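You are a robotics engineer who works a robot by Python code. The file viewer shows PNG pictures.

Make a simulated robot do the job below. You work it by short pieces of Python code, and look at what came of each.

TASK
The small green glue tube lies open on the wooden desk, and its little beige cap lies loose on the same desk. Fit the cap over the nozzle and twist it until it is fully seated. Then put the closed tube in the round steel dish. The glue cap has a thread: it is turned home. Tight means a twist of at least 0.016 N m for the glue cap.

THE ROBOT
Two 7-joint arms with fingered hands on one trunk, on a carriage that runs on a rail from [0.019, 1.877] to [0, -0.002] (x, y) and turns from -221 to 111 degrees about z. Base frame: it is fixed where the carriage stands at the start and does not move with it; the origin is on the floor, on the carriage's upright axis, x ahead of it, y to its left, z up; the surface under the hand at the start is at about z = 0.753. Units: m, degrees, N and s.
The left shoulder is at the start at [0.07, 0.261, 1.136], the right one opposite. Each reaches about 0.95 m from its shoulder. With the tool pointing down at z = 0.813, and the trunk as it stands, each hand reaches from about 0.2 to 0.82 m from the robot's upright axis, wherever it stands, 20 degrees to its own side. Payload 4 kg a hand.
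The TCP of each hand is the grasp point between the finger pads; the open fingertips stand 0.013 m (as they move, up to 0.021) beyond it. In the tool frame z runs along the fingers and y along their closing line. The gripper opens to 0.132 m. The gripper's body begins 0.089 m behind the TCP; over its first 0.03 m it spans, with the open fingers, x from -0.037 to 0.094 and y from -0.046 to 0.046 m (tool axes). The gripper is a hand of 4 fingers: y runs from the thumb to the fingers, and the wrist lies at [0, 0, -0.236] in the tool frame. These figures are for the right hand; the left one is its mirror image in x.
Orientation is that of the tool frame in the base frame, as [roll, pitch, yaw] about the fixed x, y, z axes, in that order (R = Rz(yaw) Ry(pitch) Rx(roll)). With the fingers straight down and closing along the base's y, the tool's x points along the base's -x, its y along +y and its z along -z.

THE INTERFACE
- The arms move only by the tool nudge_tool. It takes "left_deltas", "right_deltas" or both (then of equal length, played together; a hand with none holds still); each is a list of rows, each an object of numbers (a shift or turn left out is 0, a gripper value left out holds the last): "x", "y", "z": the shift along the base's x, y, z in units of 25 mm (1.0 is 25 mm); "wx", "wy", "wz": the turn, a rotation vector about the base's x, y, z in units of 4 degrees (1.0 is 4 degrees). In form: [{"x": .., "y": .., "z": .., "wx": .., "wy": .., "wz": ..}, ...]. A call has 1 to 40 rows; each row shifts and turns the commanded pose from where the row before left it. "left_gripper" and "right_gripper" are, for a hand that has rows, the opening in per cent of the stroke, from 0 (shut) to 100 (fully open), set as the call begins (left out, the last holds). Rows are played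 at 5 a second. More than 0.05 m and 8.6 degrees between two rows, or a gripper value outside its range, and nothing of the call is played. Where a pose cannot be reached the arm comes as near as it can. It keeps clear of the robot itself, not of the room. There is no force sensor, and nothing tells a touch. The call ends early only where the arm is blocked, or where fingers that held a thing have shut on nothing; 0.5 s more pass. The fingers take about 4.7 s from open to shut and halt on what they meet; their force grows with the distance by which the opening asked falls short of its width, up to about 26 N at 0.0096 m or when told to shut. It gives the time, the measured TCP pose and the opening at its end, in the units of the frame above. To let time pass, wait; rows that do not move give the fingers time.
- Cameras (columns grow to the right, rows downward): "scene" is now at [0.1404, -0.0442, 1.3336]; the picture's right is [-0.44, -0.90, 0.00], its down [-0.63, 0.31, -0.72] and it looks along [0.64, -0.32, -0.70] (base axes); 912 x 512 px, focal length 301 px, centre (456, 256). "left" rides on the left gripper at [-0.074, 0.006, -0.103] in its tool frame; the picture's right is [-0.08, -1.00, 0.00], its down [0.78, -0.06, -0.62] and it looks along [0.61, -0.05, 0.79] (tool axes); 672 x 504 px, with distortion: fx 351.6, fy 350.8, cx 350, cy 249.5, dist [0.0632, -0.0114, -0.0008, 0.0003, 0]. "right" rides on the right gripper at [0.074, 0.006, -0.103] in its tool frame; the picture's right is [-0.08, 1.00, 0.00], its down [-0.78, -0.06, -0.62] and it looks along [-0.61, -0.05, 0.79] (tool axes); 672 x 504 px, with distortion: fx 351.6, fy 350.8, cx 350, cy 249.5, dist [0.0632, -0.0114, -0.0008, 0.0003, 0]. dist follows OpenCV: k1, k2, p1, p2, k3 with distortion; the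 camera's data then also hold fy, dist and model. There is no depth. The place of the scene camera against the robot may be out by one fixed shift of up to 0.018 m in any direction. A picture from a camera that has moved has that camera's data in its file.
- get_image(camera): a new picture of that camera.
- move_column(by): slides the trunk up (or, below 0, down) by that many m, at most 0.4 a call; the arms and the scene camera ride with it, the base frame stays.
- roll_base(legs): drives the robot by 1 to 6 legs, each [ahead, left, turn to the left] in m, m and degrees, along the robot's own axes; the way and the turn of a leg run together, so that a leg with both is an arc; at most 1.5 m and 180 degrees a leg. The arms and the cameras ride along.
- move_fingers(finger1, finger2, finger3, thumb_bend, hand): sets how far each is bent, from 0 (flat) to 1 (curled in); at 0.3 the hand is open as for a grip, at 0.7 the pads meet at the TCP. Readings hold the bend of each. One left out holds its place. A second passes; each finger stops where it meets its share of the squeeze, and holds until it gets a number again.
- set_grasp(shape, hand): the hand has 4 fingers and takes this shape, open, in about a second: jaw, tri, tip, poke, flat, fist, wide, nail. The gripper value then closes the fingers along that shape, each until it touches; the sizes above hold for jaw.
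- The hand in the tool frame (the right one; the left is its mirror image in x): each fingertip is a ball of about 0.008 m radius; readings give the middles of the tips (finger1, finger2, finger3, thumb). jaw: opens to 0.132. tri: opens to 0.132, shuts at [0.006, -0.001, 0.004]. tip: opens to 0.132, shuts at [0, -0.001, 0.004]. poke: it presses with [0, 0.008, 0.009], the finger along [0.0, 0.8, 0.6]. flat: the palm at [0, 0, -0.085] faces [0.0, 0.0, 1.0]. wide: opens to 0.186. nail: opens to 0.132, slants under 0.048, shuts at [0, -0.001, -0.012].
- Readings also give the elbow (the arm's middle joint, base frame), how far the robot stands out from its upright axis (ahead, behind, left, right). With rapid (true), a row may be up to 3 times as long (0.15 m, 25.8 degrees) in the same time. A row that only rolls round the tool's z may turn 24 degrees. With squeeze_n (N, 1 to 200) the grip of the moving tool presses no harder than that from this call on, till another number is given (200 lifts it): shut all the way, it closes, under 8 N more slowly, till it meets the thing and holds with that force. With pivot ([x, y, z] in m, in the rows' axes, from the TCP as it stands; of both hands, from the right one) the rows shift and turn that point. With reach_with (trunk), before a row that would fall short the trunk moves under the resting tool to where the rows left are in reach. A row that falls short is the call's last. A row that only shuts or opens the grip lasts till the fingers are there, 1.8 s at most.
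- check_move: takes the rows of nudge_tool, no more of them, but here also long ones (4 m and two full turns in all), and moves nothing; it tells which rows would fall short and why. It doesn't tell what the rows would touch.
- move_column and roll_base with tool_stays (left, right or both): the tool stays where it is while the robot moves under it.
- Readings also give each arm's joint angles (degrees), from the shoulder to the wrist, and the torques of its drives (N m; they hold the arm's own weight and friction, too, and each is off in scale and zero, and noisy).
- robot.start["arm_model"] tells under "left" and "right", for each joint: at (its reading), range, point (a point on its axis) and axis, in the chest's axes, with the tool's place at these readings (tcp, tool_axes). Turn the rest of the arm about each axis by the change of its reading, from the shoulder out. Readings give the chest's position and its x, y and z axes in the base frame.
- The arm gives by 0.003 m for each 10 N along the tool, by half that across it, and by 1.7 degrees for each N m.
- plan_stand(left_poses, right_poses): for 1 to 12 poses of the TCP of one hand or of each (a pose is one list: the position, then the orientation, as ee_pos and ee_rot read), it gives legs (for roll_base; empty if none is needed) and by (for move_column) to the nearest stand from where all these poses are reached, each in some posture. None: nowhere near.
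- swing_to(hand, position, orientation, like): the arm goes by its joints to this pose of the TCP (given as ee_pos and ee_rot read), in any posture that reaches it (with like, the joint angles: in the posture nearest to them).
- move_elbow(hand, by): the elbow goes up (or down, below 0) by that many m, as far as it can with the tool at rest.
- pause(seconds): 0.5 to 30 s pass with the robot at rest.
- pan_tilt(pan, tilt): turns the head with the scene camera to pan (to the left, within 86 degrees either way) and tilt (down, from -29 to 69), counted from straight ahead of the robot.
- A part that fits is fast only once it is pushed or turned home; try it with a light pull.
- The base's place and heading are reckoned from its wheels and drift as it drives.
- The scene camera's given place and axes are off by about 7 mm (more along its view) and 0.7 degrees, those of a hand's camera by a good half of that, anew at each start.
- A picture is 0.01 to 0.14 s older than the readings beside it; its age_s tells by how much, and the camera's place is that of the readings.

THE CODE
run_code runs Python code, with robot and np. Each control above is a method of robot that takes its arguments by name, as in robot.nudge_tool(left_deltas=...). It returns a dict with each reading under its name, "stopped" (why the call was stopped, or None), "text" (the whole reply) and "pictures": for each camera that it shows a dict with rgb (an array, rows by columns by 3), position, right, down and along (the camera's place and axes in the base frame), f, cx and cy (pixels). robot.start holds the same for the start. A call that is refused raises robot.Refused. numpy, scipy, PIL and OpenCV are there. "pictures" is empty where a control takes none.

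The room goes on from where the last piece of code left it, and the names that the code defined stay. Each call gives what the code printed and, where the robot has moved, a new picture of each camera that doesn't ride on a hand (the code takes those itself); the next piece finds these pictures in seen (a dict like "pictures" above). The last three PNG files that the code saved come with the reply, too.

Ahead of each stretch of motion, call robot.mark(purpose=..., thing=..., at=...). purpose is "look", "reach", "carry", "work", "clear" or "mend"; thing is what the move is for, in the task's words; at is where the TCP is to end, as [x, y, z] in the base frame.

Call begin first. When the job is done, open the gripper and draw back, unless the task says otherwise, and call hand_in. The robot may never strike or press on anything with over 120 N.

Request:
begin()

```text
The code runs in /workdir/runs/start0.
t: 0.0
left_ee_pos: [0.6072, 0.1176, 1.0501]
left_ee_rot: [179.9, 0.0, -180.0]
left_opening: 0.1318
left_shape: jaw
left_bend: [0.3, 0.3, 0.3, 0.3]
left_fingertips: [[-0.0228, 0.0749, 0.0051], [0.0002, 0.0739, 0.0046], [0.023, 0.0739, 0.0053], [-0.0004, -0.0762, 0.0039]]
left_joint angles: [100.6, 23.0, -83.0, 69.7, -84.5, 103.8, -41.9]
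left_joint torques: [24.73, 0.19, 8.07, -2.67, 0.85, -0.08, 0.31]
left_elbow: [0.4172, 0.3793, 1.2061]
right_ee_pos: [0.5904, -0.3157, 1.06]
right_ee_rot: [180.0, 0.0, 179.9]
right_opening: 0.132
right_shape: jaw
right_bend: [0.3, 0.3, 0.3, 0.3]
right_fingertips: [[0.0229, 0.0743, 0.0048], [0.0004, 0.0742, 0.0049], [-0.0229, 0.0746, 0.0047], [0.0006, -0.0756, 0.0041]]
right_joint angles: [90.9, 46.4, -64.8, 101.5, 96.2, -115.2, -33.4]
right_joint torques: [20.2, -0.26, 9.1, -0.48, -0.7, -0.02, -0.09]
right_elbow: [0.3492, -0.5115, 1.1551]
trunk travel left (down, up): [-0.613, 0.327]
robot x, y, heading: [0.0015, 0.0004, 0.2]
stands out: [0.708, 0.219, 2.089, 0.592]
chest position: [0.0003, 0.0007, 1.1349]
chest axes: [[1.0, 0.0, 0.0], [0.0, 1.0, 0.0], [0.0, 0.0, 1.0]]
head pan, tilt: [-26.1, 44.2]
at 0 s; pictures: scene
```

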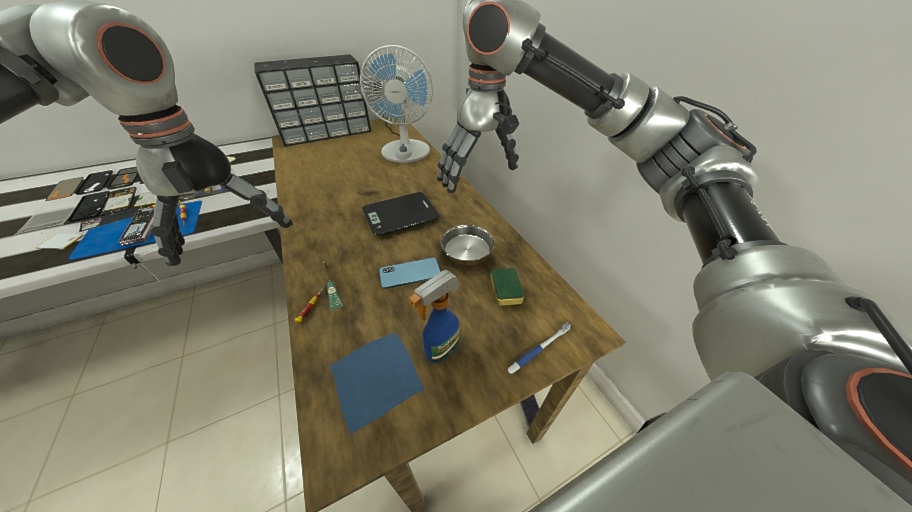

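```python
from PIL import Image
import cv2, json
print(robot.start.keys())
print({k:v for k,v in robot.start.items() if k not in ('pictures','text')})
P={}
for c in ['scene','left','right']:
    r=robot.get_image(camera=c)
    P[c]=r['pictures'][c]
    print(c,{k:v for k,v in P[c].items() if k!='rgb'})
Image.fromarray(P['left']['rgb']).save('l.png')
Image.fromarray(P['right']['rgb']).save('r.png')
Image.fromarray(P['scene']['rgb']).crop((260,170,560,400)).resize((1200,920),Image.BICUBIC).save('s.png')
```

```text
dict_keys(['stopped', 'text', 't', 'left_ee_pos', 'left_ee_rot', 'left_opening', 'left_shape', 'left_bend', 'left_fingertips', 'left_joint angles', 'left_joint torques', 'left_elbow', 'right_ee_pos', 'right_ee_rot', 'right_opening', 'right_shape', 'right_bend', 'right_fingertips', 'right_joint angles', 'right_joint torques', 'right_elbow', 'trunk travel left (down, up)', 'robot x, y, heading', 'stands out', 'chest position', 'chest axes', 'head pan, tilt', 'pictures', 'arm_model'])
{'stopped': None, 't': 0.0, 'left_ee_pos': [0.6072, 0.1176, 1.0501], 'left_ee_rot': [179.9, 0.0, -180.0], 'left_opening': 0.1318, 'left_shape': 'jaw', 'left_bend': [0.3, 0.3, 0.3, 0.3], 'left_fingertips': [[-0.0228, 0.0749, 0.0051], [0.0002, 0.0739, 0.0046], [0.023, 0.0739, 0.0053], [-0.0004, -0.0762, 0.0039]], 'left_joint angles': [100.6, 23.0, -83.0, 69.7, -84.5, 103.8, -41.9], 'left_joint torques': [24.73, 0.19, 8.07, -2.67, 0.85, -0.08, 0.31], 'left_elbow': [0.4172, 0.3793, 1.2061], 'right_ee_pos': [0.5904, -0.3157, 1.06], 'right_ee_rot': [180.0, 0.0, 179.9], 'right_opening': 0.132, 'right_shape': 'jaw', 'right_bend': [0.3, 0.3, 0.3, 0.3], 'right_fingertips': [[0.0229, 0.0743, 0.0048], [0.0004, 0.0742, 0.0049], [-0.0229, 0.0746, 0.0047], [0.0006, -0.0756, 0.0041]], 'right_joint angles':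 [90.9, 46.4, -64.8, 101.5, 96.2, -115.2, -33.4], 'right_joint torques': [20.2, -0.26, 9.1, -0.48, -0.7, -0.02, -0.09], 'right_elbow': [0.3492, -0.5115, 1.1551], 'trunk travel left (down, up)': [-0.613, 0.327], 'robot x, y, heading': [0.0015, 0.0004, 0.2], 'stands out': [0.708, 0.219, 2.089, 0.592], 'chest position': [0.0003, 0.0007, 1.1349], 'chest axes': [[1.0, 0.0, 0.0], [0.0, 1.0, 0.0], [0.0, 0.0, 1.0]], 'head pan, tilt': [-26.1, 44.2], 'arm_model': {'left': {'at': [100.61, 22.98, -83.0, 69.73, -84.54, 103.78, -41.95], 'range': [[-66.0, 170.0], [-23.0, 147.0], [-147.0, 147.0], [2.0, 144.0], [-164.0, 164.0], [-115.0, 115.0], [-172.0, 172.0]], 'point': [[0.07, 0.1879, 0.0], [0.07, 0.261, 0.0], [0.1712, 0.3047, 0.0189], [0.4184, 0.3778, 0.0691], [0.5098, 0.3229, 0.0972], [0.6076, 0.1174, 0.1507], [0.6076, 0.1174, 0.0957]], 'axis': [[0.0, -1.0, 0.0], [-0.1841, 0.0, 0.9829], [-0.9049, -0.3904, -0.1695], [0.2295, -0.1123, -0.9668], [-0.6497, 0.722, -0.2381], [0.7433, 0.669, 0.0003], [-0.0001, -0.0004, 1.0]], 'slides': [False, False, False, False, False, False, False], 'tcp': [0.6077, 0.1175, -0.0857], 'tool_axes': [[-1.0, -0.0007, -0.0001], [-0.0007, 1.0, 0.0004], [0.0001, 0.0004, -1.0]]}, 'right': {'at': [90.88, 46.44, -64.79, 101.55, 96.19, -115.16, -33.4], 'range': [[-66.0, 170.0], [-23.0, 147.0], [-147.0, 147.0], [2.0, 144.0], [-164.0, 164.0], [-115.0, 115.0], [-172.0, 172.0]], 'point': [[0.07, -0.1879, 0.0], [0.07, -0.261, 0.0], [0.147, -0.3421, 0.0012], [0.3471, -0.5115, 0.0176], [0.4249, -0.4499, 0.0656], [0.5909, -0.3157, 0.1611], [0.5909, -0.3157, 0.1061]], 'axis': [[0.0, -1.0, 0.0], [0.0153, 0.0, -0.9999], [0.689, -0.7246, 0.0106], [-0.3225, -0.2936, 0.8999], [0.498, 0.7559, 0.4251], [0.8351, -0.5501, 0.0], [0.0, -0.0001, -1.0]], 'slides': [False, False, False, False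, False, False, False], 'tcp': [0.5909, -0.3158, -0.0752], 'tool_axes': [[-1.0, -0.0005, 0.0], [-0.0005, 1.0, -0.0001], [0.0, -0.0001, -1.0]]}}}
scene {'position': array([ 0.1404, -0.0442,  1.3336]), 'right': array([-0.44 , -0.898,  0.   ]), 'down': array([-0.6266,  0.307 , -0.7163]), 'along': array([ 0.6433, -0.3152, -0.6978]), 'f': 301.3, 'cx': 456.0, 'cy': 256.0, 'age_s': 0.029}
left {'position': array([0.682 , 0.1229, 1.1536]), 'right': array([ 7.69e-02, -9.97e-01, -8.00e-04]), 'down': array([-0.7847, -0.0611,  0.6168]), 'along': array([-0.615 , -0.0468, -0.787 ]), 'f': 351.6, 'cx': 350.0, 'cy': 249.5, 'fy': 350.8, 'dist': array([ 0.0632, -0.0114, -0.0008,  0.0003,  0.    ]), 'model': 'radial', 'age_s': 0.036}
right {'position': array([ 0.5166, -0.3093,  1.1627]), 'right': array([ 7.75e-02,  9.97e-01, -5.00e-04]), 'down': array([ 0.7848, -0.0607,  0.6167]), 'along': array([ 0.6148, -0.0482, -0.7871]), 'f': 351.6, 'cx': 350.0, 'cy': 249.5, 'fy': 350.8, 'dist': array([ 0.0632, -0.0114, -0.0008,  0.0003,  0.    ]), 'model': 'radial', 'age_s': 0.026}
at 0 s; pictures: l.png, r.png, s.png
```

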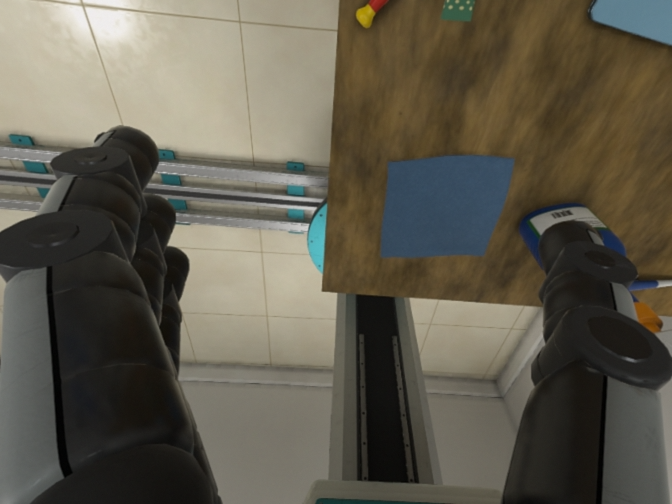

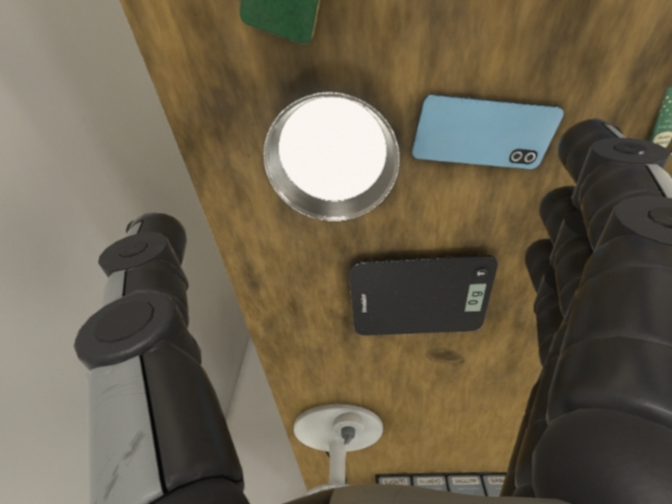

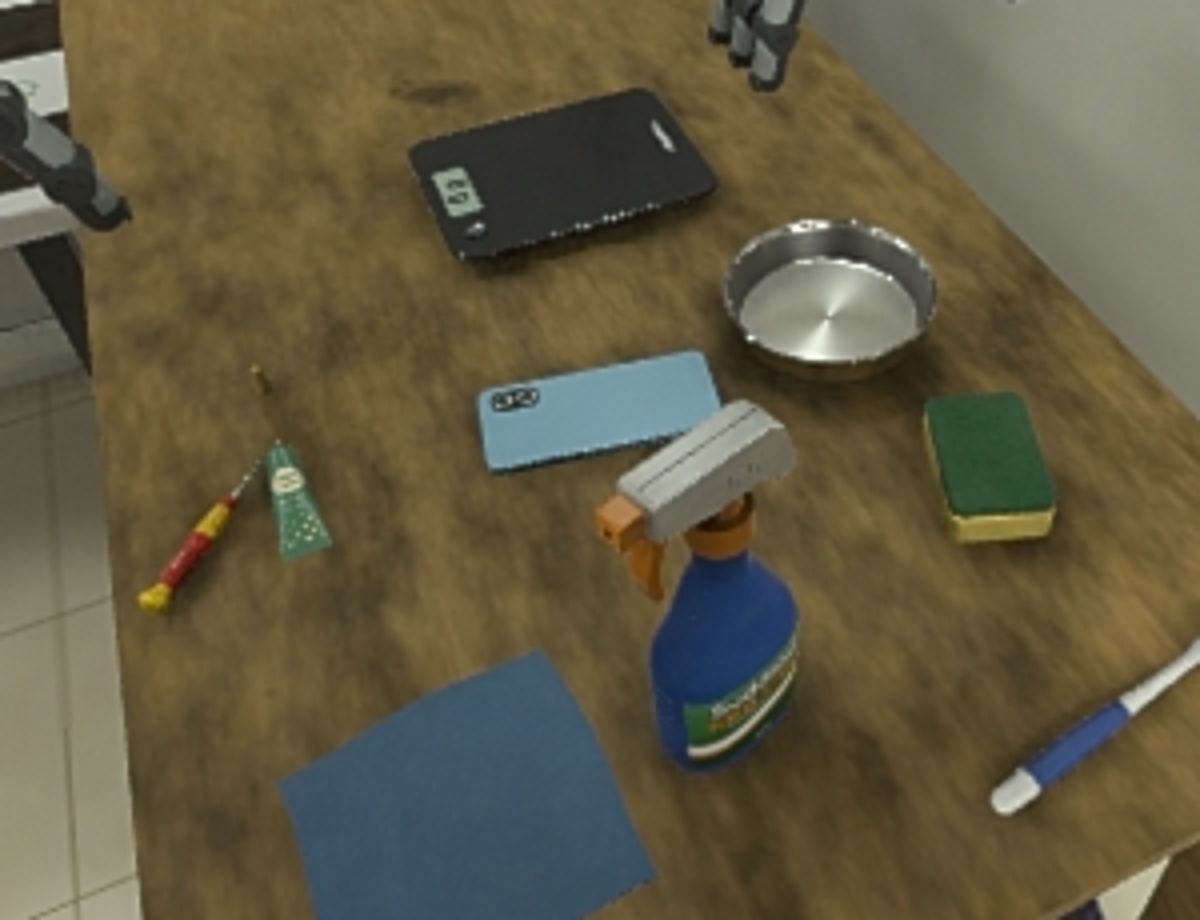

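```python
from scipy.spatial.transform import Rotation as Rot
def ray(p,u,v):
    fy=p.get('fy',p['f'])
    if 'dist' in p and p['dist'] is not None:
        K=np.array([[p['f'],0,p['cx']],[0,fy,p['cy']],[0,0,1.]])
        x,y=cv2.undistortPoints(np.array([[[u,v]]],float),K,np.array(p['dist'],float))[0,0]
    else:
        x,y=(u-p['cx'])/p['f'],(v-p['cy'])/fy
    d=np.array(p['along'])+x*np.array(p['right'])+y*np.array(p['down'])
    return np.array(p['position'],float),d/np.linalg.norm(d)
def onz(p,u,v,z):
    o,d=ray(p,u,v); return o+d*(z-o[2])/d[2]
def proj(p,X):
    q=np.array(X,float)-p['position']
    c=np.array([q@p['right'],q@p['down'],q@p['along']])
    fy=p.get('fy',p['f'])
    K=np.array([[p['f'],0,p['cx']],[0,fy,p['cy']],[0,0,1.]])
    dist=np.array(p['dist'],float) if 'dist' in p else np.zeros(5)
    return cv2.projectPoints(c.reshape(1,1,3),np.zeros(3),np.zeros(3),K,dist)[0].ravel()
def tri(rays):
    A=np.zeros((3,3));b=np.zeros(3)
    for o,d in rays:
        M=np.eye(3)-np.outer(d,d);A+=M;b+=M@o
    X=np.linalg.solve(A,b)
    return X,[float(np.linalg.norm(np.cross(X-o,d))) for o,d in rays]
def grab(c,n=4):
    ims=[robot.get_image(camera=c)['pictures'][c] for _ in range(n)]
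    p=dict(ims[-1]);p['rgb']=np.mean([i['rgb'] for i in ims],0).round().astype(np.uint8);return p
def crop(p,box,s,name,grid=10,gain=1):
    from PIL import ImageDraw
    a=np.clip(p['rgb'].astype(float)*gain,0,255).astype(np.uint8)
    im=Image.fromarray(a).crop(box).resize(((box[2]-box[0])*s,(box[3]-box[1])*s),Image.BICUBIC)
    d=ImageDraw.Draw(im)
    if grid:
        for u in range((box[0]//grid+1)*grid,box[2],grid):
            x=(u-box[0]+.5)*s; d.line([x,0,x,8],fill='white'); d.text((x+2,8),str(u),fill='white')
        for v in range((box[1]//grid+1)*grid,box[3],grid):
            y=(v-box[1]+.5)*s; d.line([0,y,8,y],fill='white'); d.text((10,y-5),str(v),fill='white')
    if name: im.save(name)
    return im
S0=grab('scene',8)
crop(S0,(290,250,360,330),14,'s.png',5,1.4)
for n,(u,v) in dict(capb=(326,268),capt=(324,262),noz=(329,277),sh=(329.5,281),tl=(331,309),tr=(342.5,306),sd0=(297,321),sd1=(326,284),dish=(467,247),spray=(441,350),cornerL=(306,512),cornerR=(625,342)).items():
    print(n,onz(S0,u,v,0.753).round(4))
L0=P['left'];R0=P['right']
print(tri([ray(S0,331,309),ray(L0,442,20)]),tri([ray(S0,342.5,306),ray(L0,471,21)]))
print(tri([ray(S0,330,365.5),ray(L0,388,162)]),tri([ray(S0,395,333),ray(L0,515,159)]))
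print(robot.pause.__doc__)
```

```text
capb [0.7864 0.0233 0.753 ]
capt [0.8119 0.0246 0.753 ]
noz [0.75   0.0216 0.753 ]
sh [0.7354 0.0227 0.753 ]
tl [0.6448 0.0343 0.753 ]
tr [0.6417 0.0084 0.753 ]
sd0 [0.6447 0.109  0.753 ]
sd1 [0.729  0.0324 0.753 ]
dish [ 0.6949 -0.3508  0.753 ]
spray [ 0.4364 -0.1543  0.753 ]
cornerL [0.287  0.1303 0.753 ]
cornerR [ 0.2805 -0.5148  0.753 ]
(array([0.64861423, 0.03403432, 0.7490582 ]), [0.0008682711911079014, 0.0008682711911078406]) (array([0.64880331, 0.00704883, 0.74620272]), [0.0022627017939925416, 0.0022627017939925356])
(array([0.50538273, 0.06190576, 0.74968493]), [0.0014061951461135955, 0.001406195146113575]) (array([ 0.51948138, -0.08294045,  0.75256738]), [0.0028017825613681534, 0.0028017825613680983])
None
at 0 s; pictures: s.png
```

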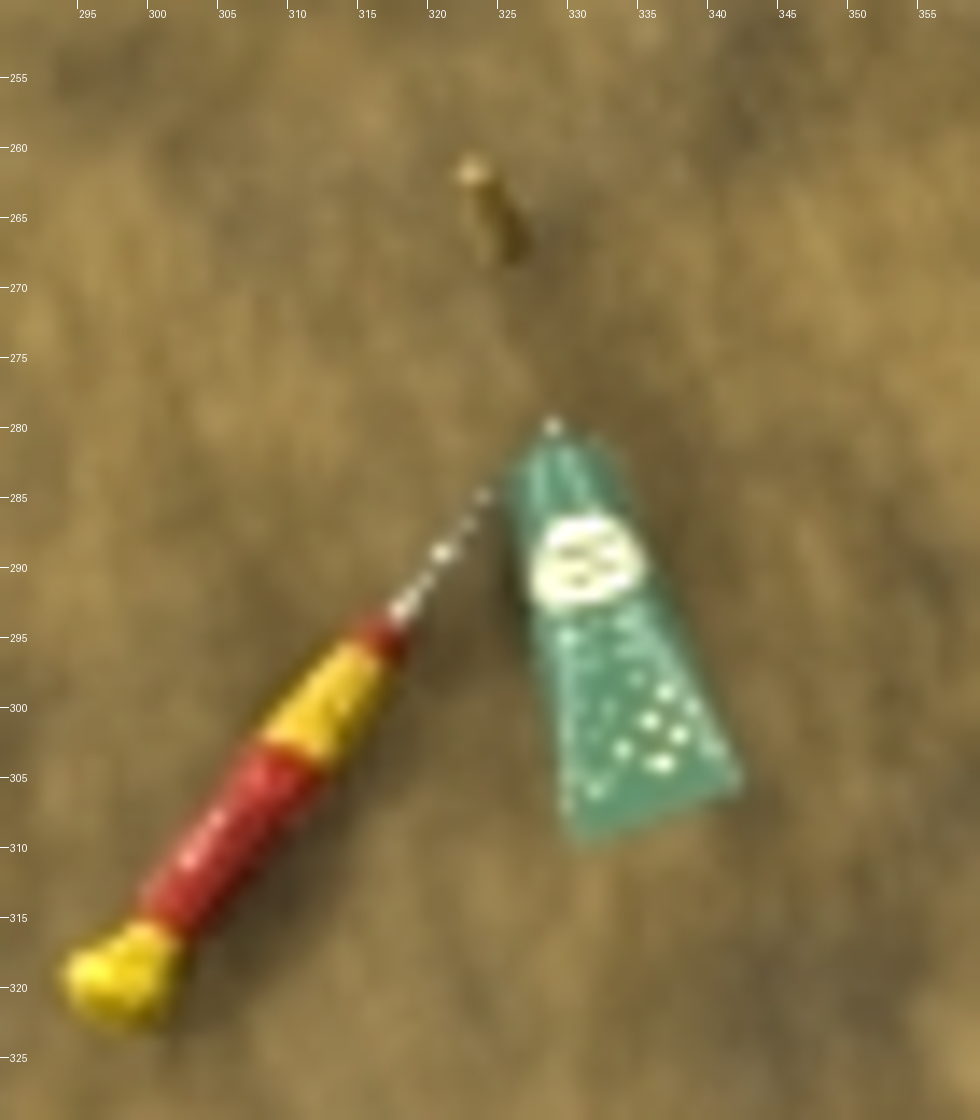

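```python
crop(S0,(540,320,700,460),7,'s.png',10,1.2)
for h in [0,0.01,0.02,0.025]:
    print(h,proj(S0,[0.790,0.024,0.753+h]))
print('wall',onz(S0,600,388,0),onz(S0,635,432,0))
for h in [0,0.1,0.15,0.2,0.22]:
    print(h,proj(S0,[0.44,-0.155,0.753+h]))
r=robot.plan_stand(left_poses=[[0.79,0.024,0.775,180,0,0],[0.79,0.024,0.88,180,0,0]]);print(r['text'])
r=robot.plan_stand(right_poses=[[0.695,0.022,0.765,180,0,0],[0.695,0.022,0.88,180,0,0]]);print(r['text'])
r=robot.plan_stand(left_poses=[[0.79,0.024,0.775,180,0,0]],right_poses=[[0.695,0.022,0.765,180,0,0]]);print(r['text'])
L0=grab('left',6);R0=grab('right',6)
crop(S0,(100,120,320,290),5,'s2.png',0,1.3)
crop(S0,(420,70,540,210),7,'s3.png',0,1.3)
```

```text
0 [325.53578462 267.19511524]
0.01 [324.39001313 264.57718382]
0.02 [323.22393838 261.91286225]
0.025 [322.6331179 260.5629181]
wall [ 0.34934505 -0.84820381  0.        ] [ 0.15937282 -0.84392459  0.        ]
0 [440.60854825 348.43690081]
0.1 [438.7009492  321.56061762]
0.15 [437.55811612 305.45917048]
0.2 [436.2536032  287.07980574]
0.22 [435.67861845 278.97880942]
legs: [[0.0, 0.0, -60.0]]
by: 0.0
legs: [[0.0, 0.0, 30.0]]
by: 0.0
legs: None
by: None
at 0 s; pictures: scene, s.png, s2.png, s3.png
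```

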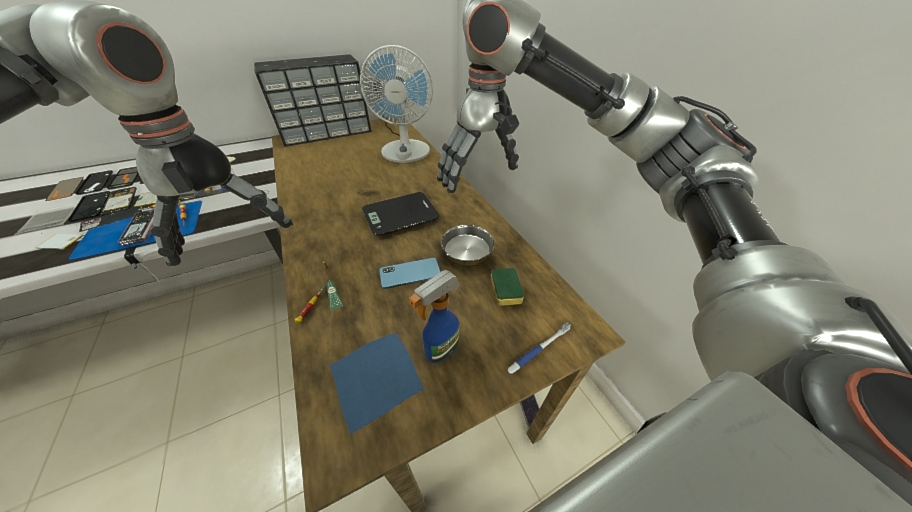

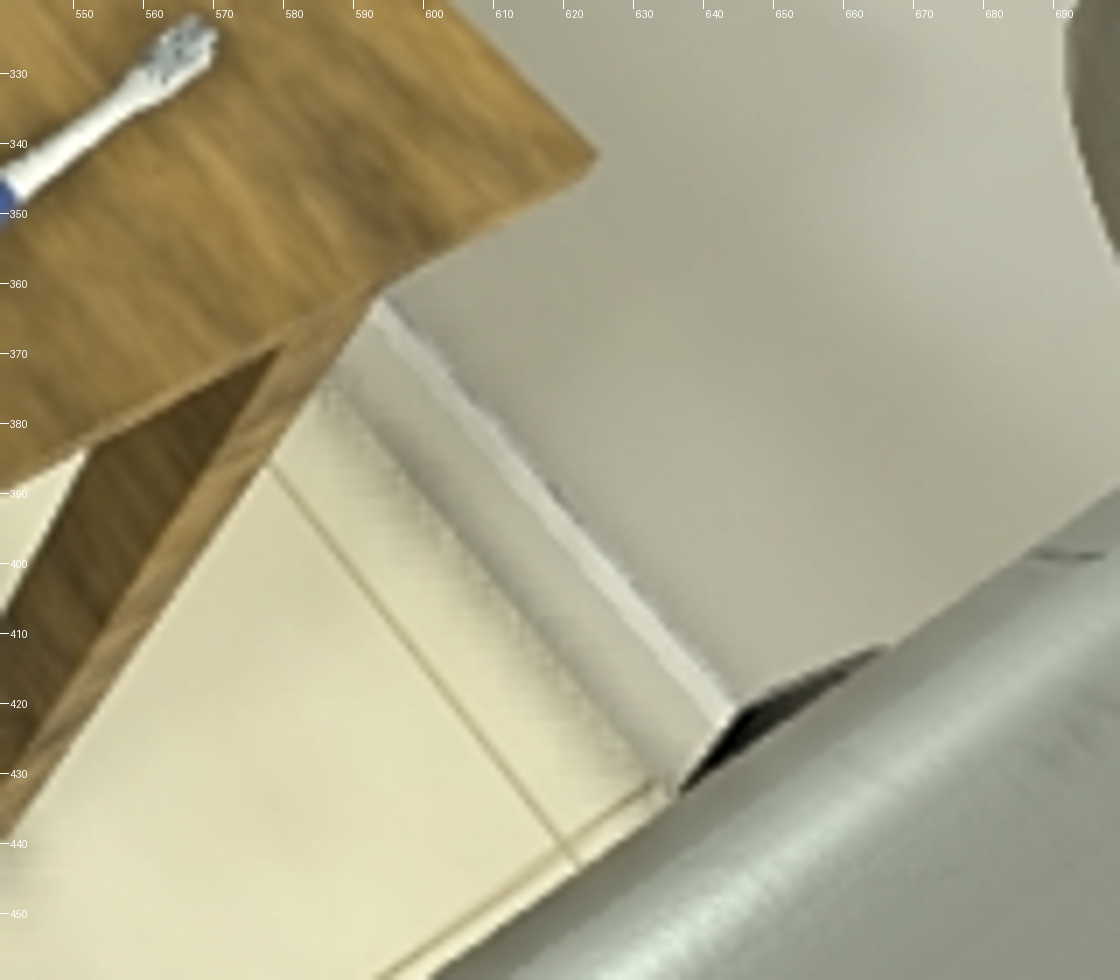

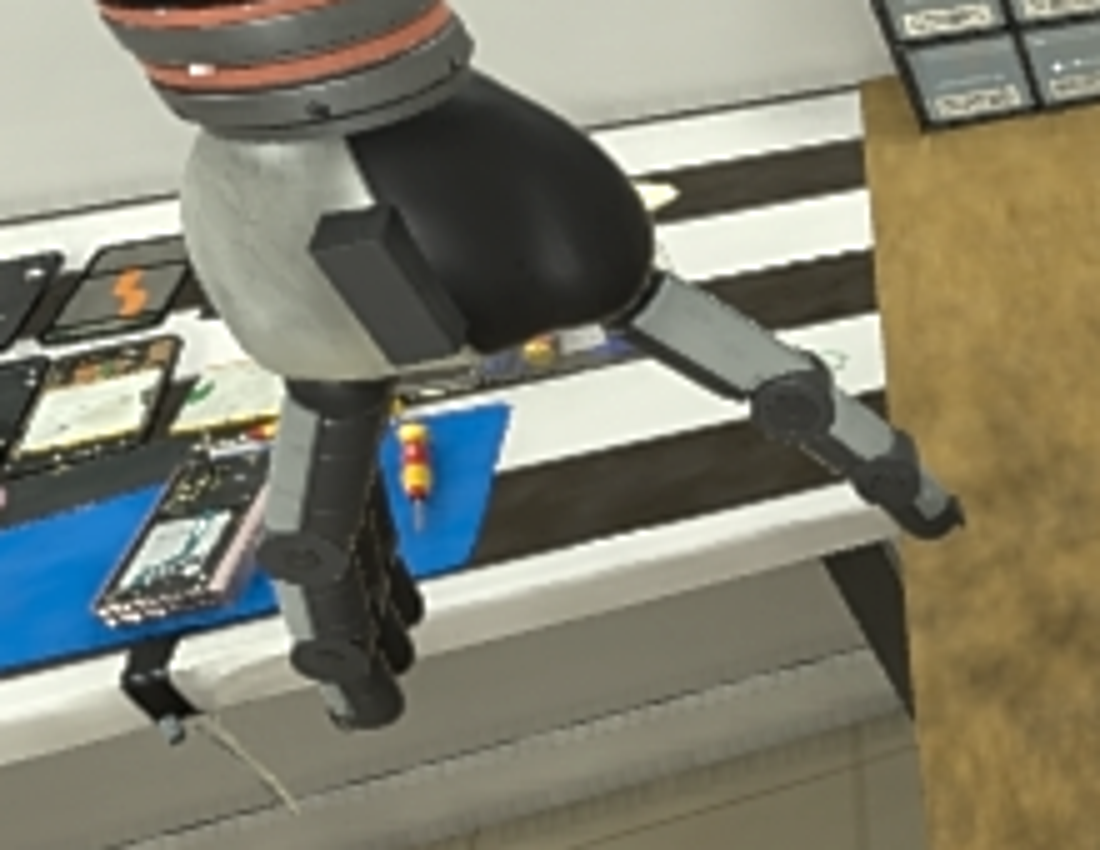

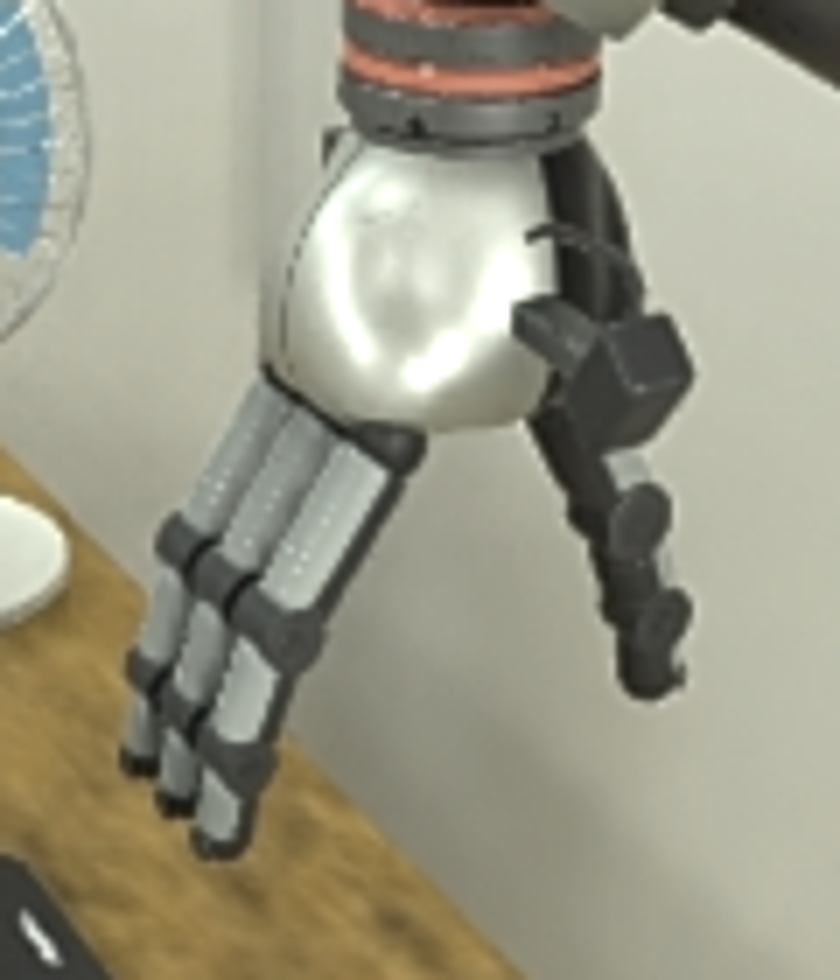

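```python
from scipy.optimize import least_squares
AM=robot.start['arm_model']
def fk(h,q):
    m=AM[h];R=np.eye(3);t=np.zeros(3);pts=[]
    for i in range(7):
        p=np.array(m['point'][i]);a=np.array(m['axis'][i]);a=a/np.linalg.norm(a)
        pts.append(R@p+t)
        Ri=Rot.from_rotvec(a*np.radians(q[i]-m['at'][i])).as_matrix()
        t=t+R@(p-Ri@p);R=R@Ri
    return R@np.array(m['tcp'])+t,R@np.array(m['tool_axes']).T,np.array(pts)
def RPY(r): return Rot.from_euler('xyz',r,degrees=True).as_matrix()
def Rz(a): return RPY([0,0,a])
def ik(h,pos,R,q0,th=0,b=0,cz=1.135,w=2e-5):
    C=Rz(th);c=np.array([0,b,cz]);pl=C.T@(np.array(pos)-c);Rl=C.T@R
    rg=np.array(AM[h]['range']);q0=np.clip(q0,rg[:,0]+.1,rg[:,1]-.1)
    def f(q):
        p,Rr,_=fk(h,q)
        return np.r_[p-pl,0.2*Rot.from_matrix(Rr@Rl.T).as_rotvec(),w*(q-q0)]
    s=least_squares(f,q0,bounds=(rg[:,0],rg[:,1]))
    return s.x,np.linalg.norm(s.fun[:6]),(C@fk(h,s.x)[2][3]+c)
np.set_printoptions(precision=4,suppress=True,linewidth=160)
qL=np.array(robot.start['left_joint angles']);qR=np.array(robot.start['right_joint angles'])
for q4 in [2,10,20,30,40,50]:
    q=qL.copy();q[3]=q4;p=fk('left',q)[2];print(q4,np.linalg.norm(p[5]-p[1]))
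for th in [-15,-20,-25,-30,-40]:
    q,e,el=ik('left',[0.79,0.024,0.77],RPY([180,0,180]),qL,th);print('L',th,q.round(0),round(e,4),el)
for th in [0,5,10,15,20]:
    q,e,el=ik('right',[0.695,0.022,0.767],RPY([180,0,180]),qR,th);print('R',th,q.round(0),round(e,4),el)
```

```text
2 0.7056984608415072
10 0.7027380899647192
20 0.6942440762863806
30 0.6804868271984952
40 0.661572311917147
50 0.6376464030039705
L -15 [ 79.   9. -89.  15. -92.  80. -70.] 0.0001 [0.4968 0.1681 1.0667]
L -20 [ 79.  23. -89.  32. -93.  80. -61.] 0.0 [0.5227 0.2114 1.0674]
L -25 [ 78.  34. -89.  43. -93.  79. -56.] 0.0 [0.5409 0.2343 1.0696]
L -30 [ 78.  43. -89.  51. -92.  79. -52.] 0.0 [0.5553 0.2492 1.0733]
L -40 [ 77.  61. -91.  64. -90.  76. -48.] 0.0 [0.5756 0.2645 1.087 ]
R 0 [ 75.  -7. -86.  47.  76. -84. -36.] 0.0 [ 0.4254 -0.1874  1.0449]
R 5 [ 74.   4. -84.  60.  74. -86. -29.] 0.0 [ 0.451  -0.2182  1.0348]
R 10 [ 72.  13. -82.  70.  73. -87. -24.] 0.0 [ 0.4723 -0.2388  1.0272]
R 15 [ 71.  22. -80.  78.  72. -88. -20.] 0.0 [ 0.491  -0.254   1.0216]
R 20 [ 69.  30. -78.  85.  72. -89. -17.] 0.0 [ 0.5076 -0.2658  1.0186]
at 0 s; pictures: none, as the robot has not moved
```

```python
print('spray head',tri([ray(S0,414,301),ray(L0,648,320)]))
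for cz,th in [(1.22,8),(1.255,12),(1.285,15)]:
    q,e,el=ik('right',[0.695,0.022,0.767],RPY([180,0,180]),qR,th,0,cz);print('R tube',cz,th,q.round(0),round(e,4),el)
    for t2 in [-25,-30,-35]:
        q2,e,el=ik('left',[0.79,0.024,0.77],RPY([180,0,180]),qL,t2,0,cz);print('  L cap',t2,q2.round(0),round(e,4),el)
cz=1.255;th=-30
for yaw,tilt in [(60,60),(70,60),(50,70),(45,90)]:
    Rr=Rz(yaw)@RPY([0,-tilt,0])@RPY([180,0,0]);pr=np.array([0.62,-0.17,0.89])
    q,e,el=ik('right',pr,Rr,qR,th,0,cz);print('R join',yaw,tilt,q.round(0),round(e,4),el,'axis',Rr[:,0])
    z=-Rr[:,0];y=Rr[:,2];Rl=np.c_[np.cross(y,z),y,z]
    q,e,el=ik('left',pr+0.06*Rr[:,0],Rl,qL,th,0,cz);print('   L join',q.round(0),round(e,4),el)
for th in [-30,-25,-20,-15]:
    q,e,el=ik('right',[0.68,-0.35,0.775],RPY([180,0,60]),qR,th,0,cz);print('R dish',th,q.round(0),round(e,4),el)
```

```text
spray head (array([ 0.4563, -0.131 ,  0.9387]), [0.019332784780333713, 0.019332784780333744])
R tube 1.22 8 [ 68.   6. -87.  56.  71. -79. -31.] 0.0 [ 0.4495 -0.2063  1.0792]
  L cap -25 [ 71.  28. -89.  32. -92.  72. -61.] 0.0 [0.5312 0.2043 1.1103]
  L cap -30 [ 70.  39. -89.  42. -92.  71. -56.] 0.0 [0.5485 0.2243 1.1154]
  L cap -35 [ 69.  48. -90.  50. -91.  69. -53.] 0.0 [0.5626 0.2362 1.1229]
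R tube 1.255 12 [ 64.  11. -86.  58.  69. -76. -29.] 0.0 [ 0.4594 -0.2108  1.095 ]
  L cap -25 [ 68.  24. -88.  24. -91.  69. -65.] 0.0 [0.5237 0.1827 1.1256]
  L cap -30 [ 67.  36. -89.  36. -91.  68. -59.] 0.0 [0.5434 0.2083 1.1309]
  L cap -35 [ 66.  45. -89.  45. -90.  66. -56.] 0.0 [0.559  0.2226 1.1386]
R tube 1.285 15 [ 61.  14. -86.  59.  67. -73. -28.] 0.0 [ 0.465  -0.2097  1.1104]
  L cap -25 [ 66.  19. -88.  13. -90.  66. -72.] 0.0001 [0.513  0.1519 1.1379]
  L cap -30 [ 65.  32. -88.  30. -90.  66. -63.] 0.0 [0.5371 0.1902 1.1433]
  L cap -35 [ 63.  42. -88.  39. -90.  64. -58.] 0.0 [0.5543 0.2081 1.1508]
R join 60 60 [ 50.   5. -59.  74.  85. -52.  41.] 0.0 [ 0.181  -0.4156  1.0247] axis [0.25  0.433 0.866]
   L join [ 69.  43. -76.  73. -77.  71. -67.] 0.0 [0.5456 0.2555 1.1551]
R join 70 60 [ 57.   2. -62.  61. 100. -59.  25.] 0.0 [ 0.2135 -0.4094  1.0612] axis [0.171  0.4698 0.866 ]
   L join [ 69.  46. -77.  80. -80.  65. -54.] 0.0 [0.5427 0.2755 1.1598]
R join 50 70 [ 37.   4. -48.  81.  75. -45.  43.] 0.0 [ 0.1364 -0.3851  0.9689] axis [0.2198 0.262  0.9397]
   L join [ 75.  37. -81.  70. -82.  79. -71.] 0.0 [0.5561 0.2136 1.1772]
R join 45 90 [ 37.   8. -53.  72. 120. -30.   3.] 0.0 [ 0.1262 -0.4046  0.9708] axis [0. 0. 1.]
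   L join [ 83.  29. -90.  73. -94.  85. -61.] 0.0 [0.5613 0.1555 1.2163]
R dish -30 [  71.  -17. -107.   21.   90.  -59.   42.] 0.0513 [ 0.2808 -0.3027  1.1321]
R dish -25 [  71.  -13. -104.   21.   90.  -62.   42.] 0.036 [ 0.3037 -0.3067  1.1312]
R dish -20 [  71.   -8. -101.   21.   90.  -65.   41.] 0.0208 [ 0.3266 -0.3096  1.13  ]
R dish -15 [ 71.  -3. -98.  21.  89. -68.  41.] 0.0058 [ 0.3494 -0.3116  1.1282]
at 0 s; pictures: none, as the robot has not moved
```

```python
ST=dict(robot.start)
def upd(r):
    ST.update({k:v for k,v in r.items() if k not in('pictures',)})
    if r.get('stopped'): print('STOPPED',r['stopped'],r['text'][:400])
    return r
def pose(h): return np.array(ST[h+'_ee_pos'],float),RPY(ST[h+'_ee_rot'])
def show(h):
    print(h,'t',ST['t'],'pos',ST[h+'_ee_pos'],'rot',ST[h+'_ee_rot'],'open',ST[h+'_opening'],'q',ST[h+'_joint angles'],'elbow',ST[h+'_elbow'],'chest',ST['chest position'])
def mkrows(dp,rv,n=None,vmax=0.035,wmax=8.0):
    dp=np.array(dp,float);rv=np.array(rv,float)
    def prof(n):
        k=max(1,min(4,n//2));w=np.ones(n)
        for i in range(min(k,n)):
            w[i]=w[n-1-i]=min(w[i],(i+1)/(k+1))
        return w/w.sum()
    if n is None:
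        n=1
        while prof(n).max()*np.linalg.norm(dp)>vmax or prof(n).max()*np.linalg.norm(rv)>wmax: n+=1
    return [dict(zip(['x','y','z','wx','wy','wz'],map(float,np.r_[dp*w/0.025,rv*w/4]))) for w in prof(n)]
def delta(h,p,R=None):
    p0,R0_=pose(h)
    return np.array(p)-p0,(np.zeros(3) if R is None else Rot.from_matrix(R@R0_.T).as_rotvec(degrees=True))
SH=[]
def snap(c,n=5,tag=''):
    r=robot.get_image(camera=c);p=grab(c,n)
    upd(r);p['st']={k:v for k,v in ST.items() if k not in('pictures','text','arm_model')};p['cam']=c;p['tag']=tag;SH.append(p);return p
print(robot.get_image(camera='right').keys())
robot.mark(purpose='reach',thing='green glue tube',at=[0.695,0.022,0.765])
upd(robot.move_column(by=0.14))
r=upd(robot.roll_base(legs=[[0,0,15]]));print(r['text'])
a=snap('right',tag='r1');Image.fromarray(a['rgb']).save('r.png')
a=snap('left',tag='l1');Image.fromarray(a['rgb']).save('l.png')
rows=mkrows(*delta('right',[0.685,0.0,0.87],RPY([180,0,3])))
print(len(rows),delta('right',[0.685,0.0,0.87],RPY([180,0,3])))
```

```text
dict_keys(['stopped', 'text', 'taken', 'pictures'])
t: 3.6
left_ee_pos: [0.5587, 0.2673, 1.1911]
left_ee_rot: [179.8, 0.0, -165.2]
left_opening: 0.1318
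left_shape: jaw
left_bend: [0.3, 0.3, 0.3, 0.3]
left_fingertips: [[-0.0228, 0.0749, 0.0051], [0.0002, 0.0739, 0.0046], [0.023, 0.0739, 0.0053], [-0.0004, -0.0762, 0.0039]]
left_joint angles: [100.7, 22.9, -83.2, 69.7, -84.4, 103.7, -42.0]
left_joint torques: [24.33, 0.08, 8.21, -3.59, 0.87, 0.02, 0.32]
left_elbow: [0.3087, 0.4715, 1.3454]
right_ee_pos: [0.6513, -0.1565, 1.2002]
right_ee_rot: [-180.0, 0.0, -165.3]
right_opening: 0.132
right_shape: jaw
right_bend: [0.3, 0.3, 0.3, 0.3]
right_fingertips: [[0.0229, 0.0743, 0.0048], [0.0004, 0.0742, 0.0049], [-0.0229, 0.0746, 0.0047], [0.0006, -0.0756, 0.0041]]
right_joint angles: [91.0, 46.5, -64.9, 101.6, 96.3, -115.2, -33.3]
right_joint torques: [19.66, -0.7, 9.0, 0.32, -0.51, 0.09, -0.18]
right_elbow: [0.4653, -0.4089, 1.2938]
trunk travel left (down, up): [-0.753, 0.187]
robot x, y, heading: [0.0024, 0.0016, 14.7]
stands out: [0.708, 0.219, 2.046, 0.594]
chest position: [0.0001, -0.0, 1.2758]
chest axes: [[0.9675, 0.2529, 0.0], [-0.2529, 0.9675, 0.001], [0.0003, -0.001, 1.0]]
head pan, tilt: [-26.1, 44.2]
26 (array([ 0.0337,  0.1565, -0.3302]), array([ -0. ,   0. , 168.3]))
at 4 s; pictures: scene, r.png, l.png
```

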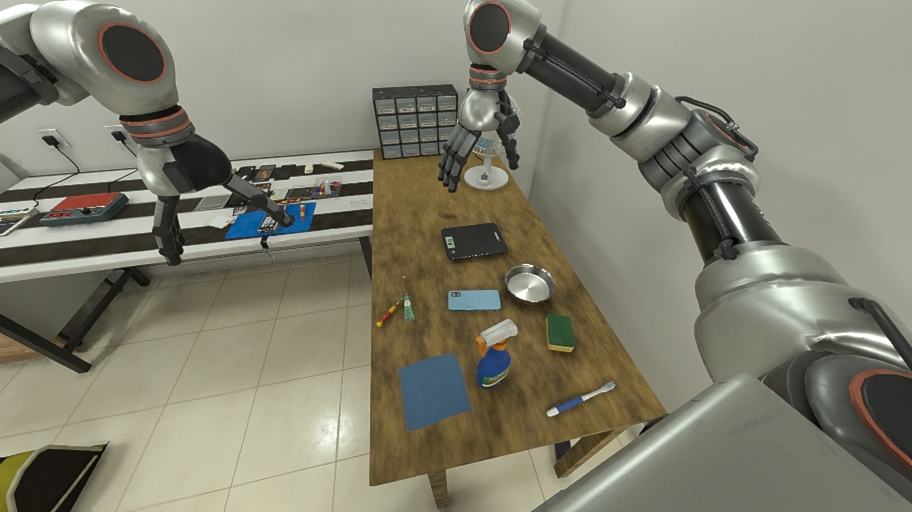

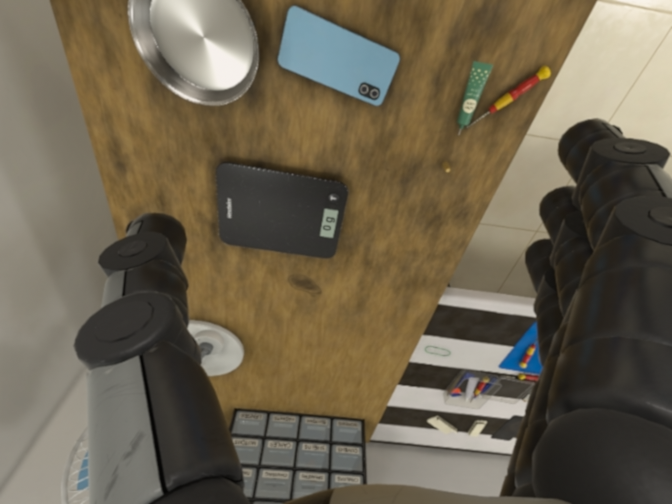

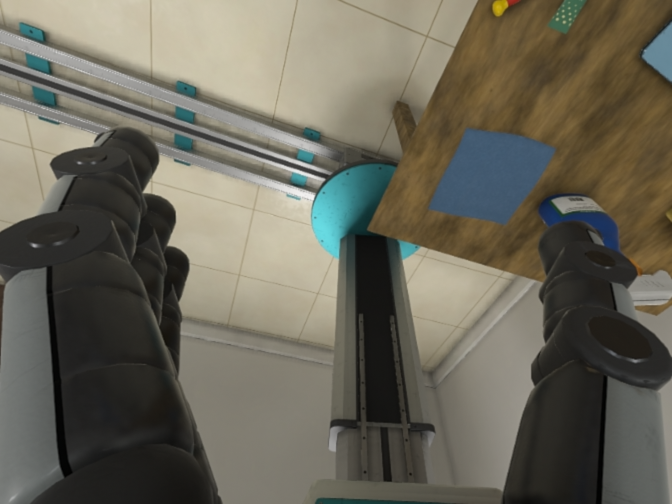

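```python
R1=SH[0];S1=grab('scene',6)
crop(R1,(430,50,560,185),8,'r.png',10,1.4)
crop(S1,(460,305,540,395),10,'s.png',10,1.2)
for n,(u,v),z in [('tail1',(474,62),.755),('tail2',(493,66),.755),('sh',(463.5,125),.761),('noz',(459,135),.761),('cap',(448,168.5),.773),('sdtip',(470,125),.755),('sdend',(546,72),.76)]:
    print(n,onz(R1,u,v,z))
dp,_=delta('right',[0.69,0.02,0.87])
rows=mkrows(dp,[0,0,-194.7])
print(robot.check_move(right_deltas=rows+[dict(z=-4.2)])['text'])
```

```text
tail1 [0.6474 0.0156 0.755 ]
tail2 [0.6479 0.0432 0.755 ]
sh [0.7284 0.0321 0.761 ]
noz [0.744  0.0311 0.761 ]
cap [0.7946 0.0296 0.773 ]
sdtip [0.7285 0.044  0.755 ]
sdend [0.6428 0.1154 0.76  ]
every row is in reach
right fingertips at the last pose, as now bent (base frame): [[0.712, -0.053, 0.761], [0.689, -0.053, 0.761], [0.666, -0.053, 0.761], [0.689, 0.096, 0.762]]
at 4 s; pictures: scene, r.png, s.png
```

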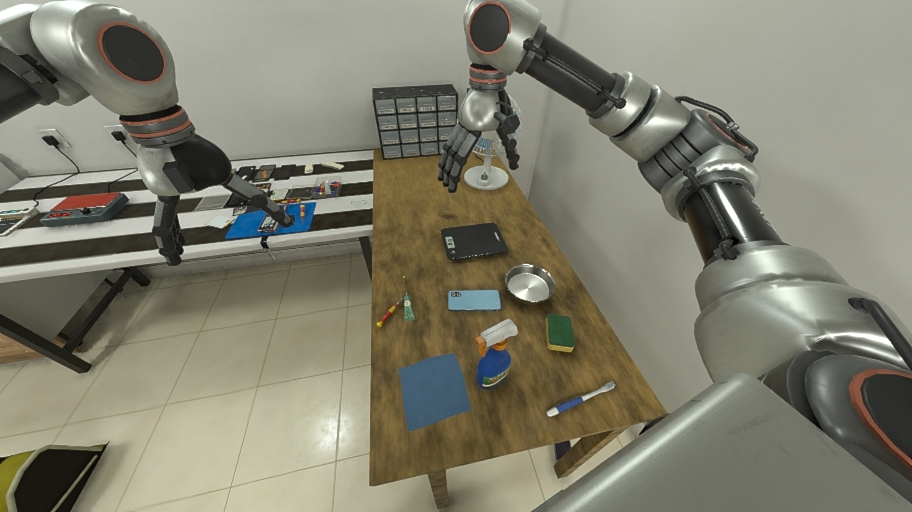

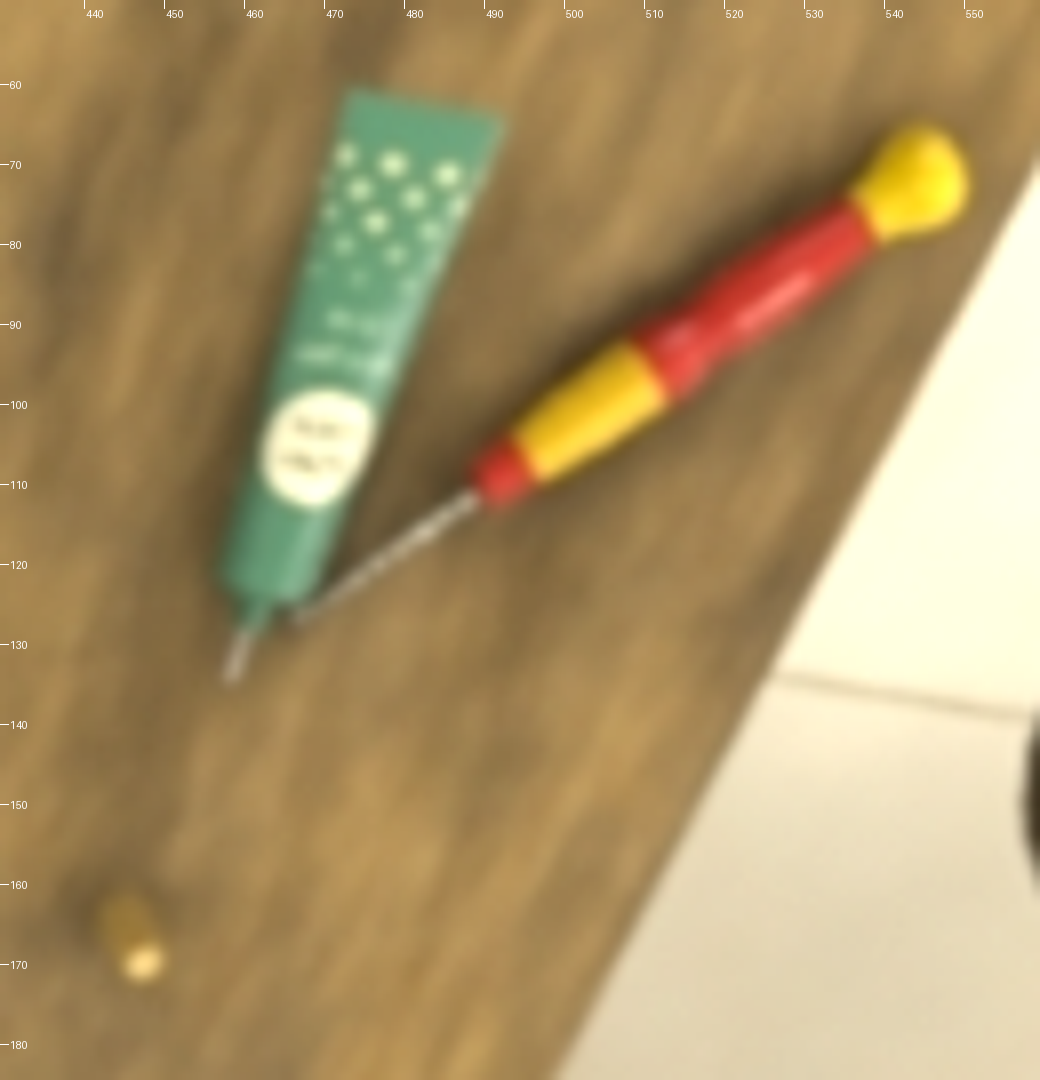

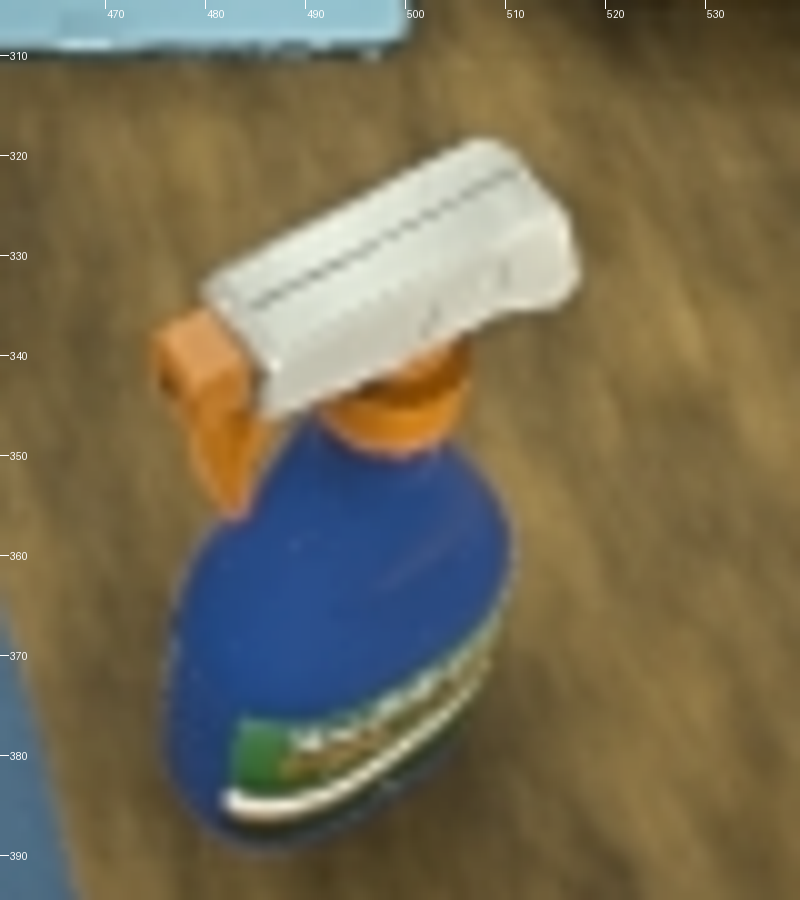

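```python
print('spray top',tri([ray(S0,446.5,273.2),ray(S1,511,321.5)]),tri([ray(S0,420,292),ray(S1,484.5,335.3)]))
robot.mark(purpose='reach',thing='green glue tube',at=[0.692,0.029,0.765])
dp,_=delta('right',[0.69,0.028,0.89])
upd(robot.nudge_tool(right_deltas=mkrows(dp,[0,0,-193.7]),right_gripper=34));show('right')
R2=snap('right',tag='r2');Image.fromarray(R2['rgb']).save('r.png')
print(ST['right_fingertips'],ST['right_bend'])
```

```text
spray top (array([ 0.4655, -0.1862,  0.9472]), [0.001043499873865064, 0.001043499873865117]) (array([ 0.4445, -0.1267,  0.9497]), [0.0014024440562592031, 0.0014024440562592263])
right t 9.9 pos [0.688, 0.0308, 0.8906] rot [179.9, -0.1, 1.0] open 0.0453 q [76.4, 21.4, -92.4, 77.7, 78.8, -80.2, 161.3] elbow [0.4987, -0.25, 1.1889] chest [-0.0002, -0.0001, 1.2741]
[[0.0221, 0.0304, 0.0046], [0.0003, 0.0301, 0.0049], [-0.0235, 0.0297, 0.0052], [0.0003, -0.0314, 0.0026]] [0.57, 0.57, 0.57, 0.56]
at 10 s; pictures: scene, r.png
```

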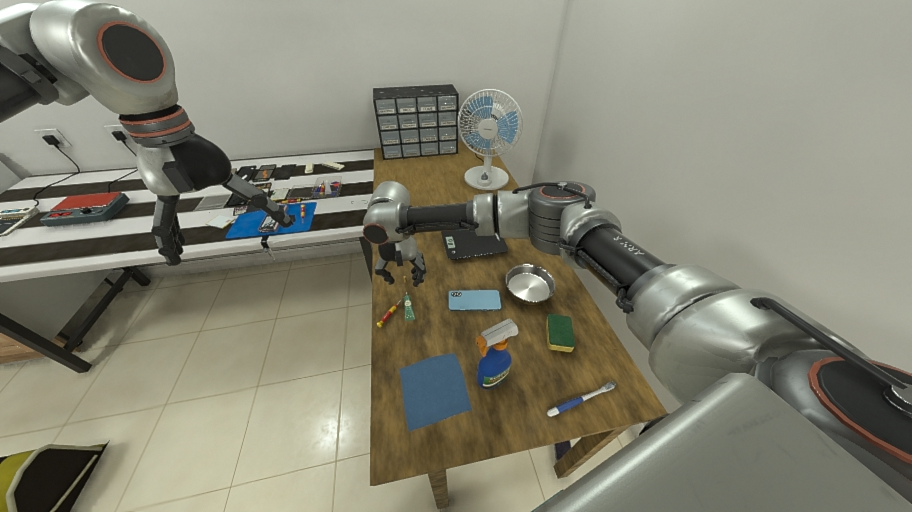

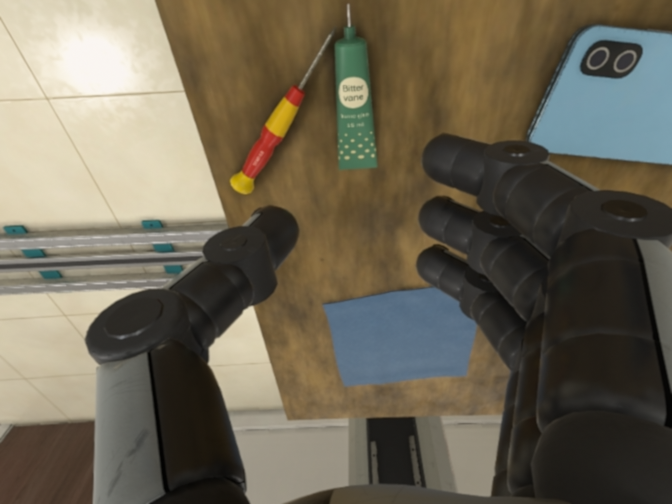

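```python
def toolcam(p):
    h=p['cam'];t=np.array(p['st'][h+'_ee_pos']);R=RPY(p['st'][h+'_ee_rot'])
    return R.T@(p['position']-t),R.T@np.c_[p['right'],p['down'],p['along']]
for p in SH: print(p['cam'],*toolcam(p))
def ballpts(p,C,r,n=60):
    o=np.array(p['position']);d=C-o;D=np.linalg.norm(d);d/=D
    a=np.cross(d,[0.3,0.5,0.8]);a/=np.linalg.norm(a);b=np.cross(d,a)
    rr=r*np.sqrt(1-(r/D)**2);c=C-d*r*r/D
    return np.array([proj(p,c+rr*(np.cos(t)*a+np.sin(t)*b)) for t in np.linspace(0,2*np.pi,n)])
def overlay(p,box,s,name,curves,grid=10,gain=1.5):
    from PIL import ImageDraw
    im=crop(p,box,s,None,grid,gain);d=ImageDraw.Draw(im)
    for c,col in curves:
        for u,v in np.atleast_2d(c):
            x,y=(u-box[0]+.5)*s,(v-box[1]+.5)*s;d.ellipse([x-1,y-1,x+1,y+1],fill=col)
    im.save(name)
def tips(p,h=None):
    h=h or p['cam'];t=np.array(p['st'][h+'_ee_pos']);R=RPY(p['st'][h+'_ee_rot'])
    return [t+R@np.array(f) for f in p['st'][h+'_fingertips']]
overlay(R2,(220,115,500,300),4,'a.png',[(ballpts(R2,c,0.008),'red') for c in tips(R2)],gain=2)
crop(R2,(290,0,400,180),7,'b.png',10,1.6)
```

```text
right [ 0.0743  0.0059 -0.1027] [[-0.0774 -0.7853 -0.6144]
 [ 0.997  -0.0608 -0.0479]
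 [ 0.0003 -0.6162  0.7876]]
left [-0.0751  0.005  -0.1022] [[-0.076   0.7848  0.615 ]
 [-0.9971 -0.0584 -0.0487]
 [-0.0022 -0.6169  0.7869]]
right [ 0.0745  0.0075 -0.1027] [[-0.0781 -0.7861 -0.6131]
 [ 0.997  -0.0611 -0.0488]
 [ 0.0008 -0.6152  0.7884]]
at 10 s; pictures: a.png, b.png
```

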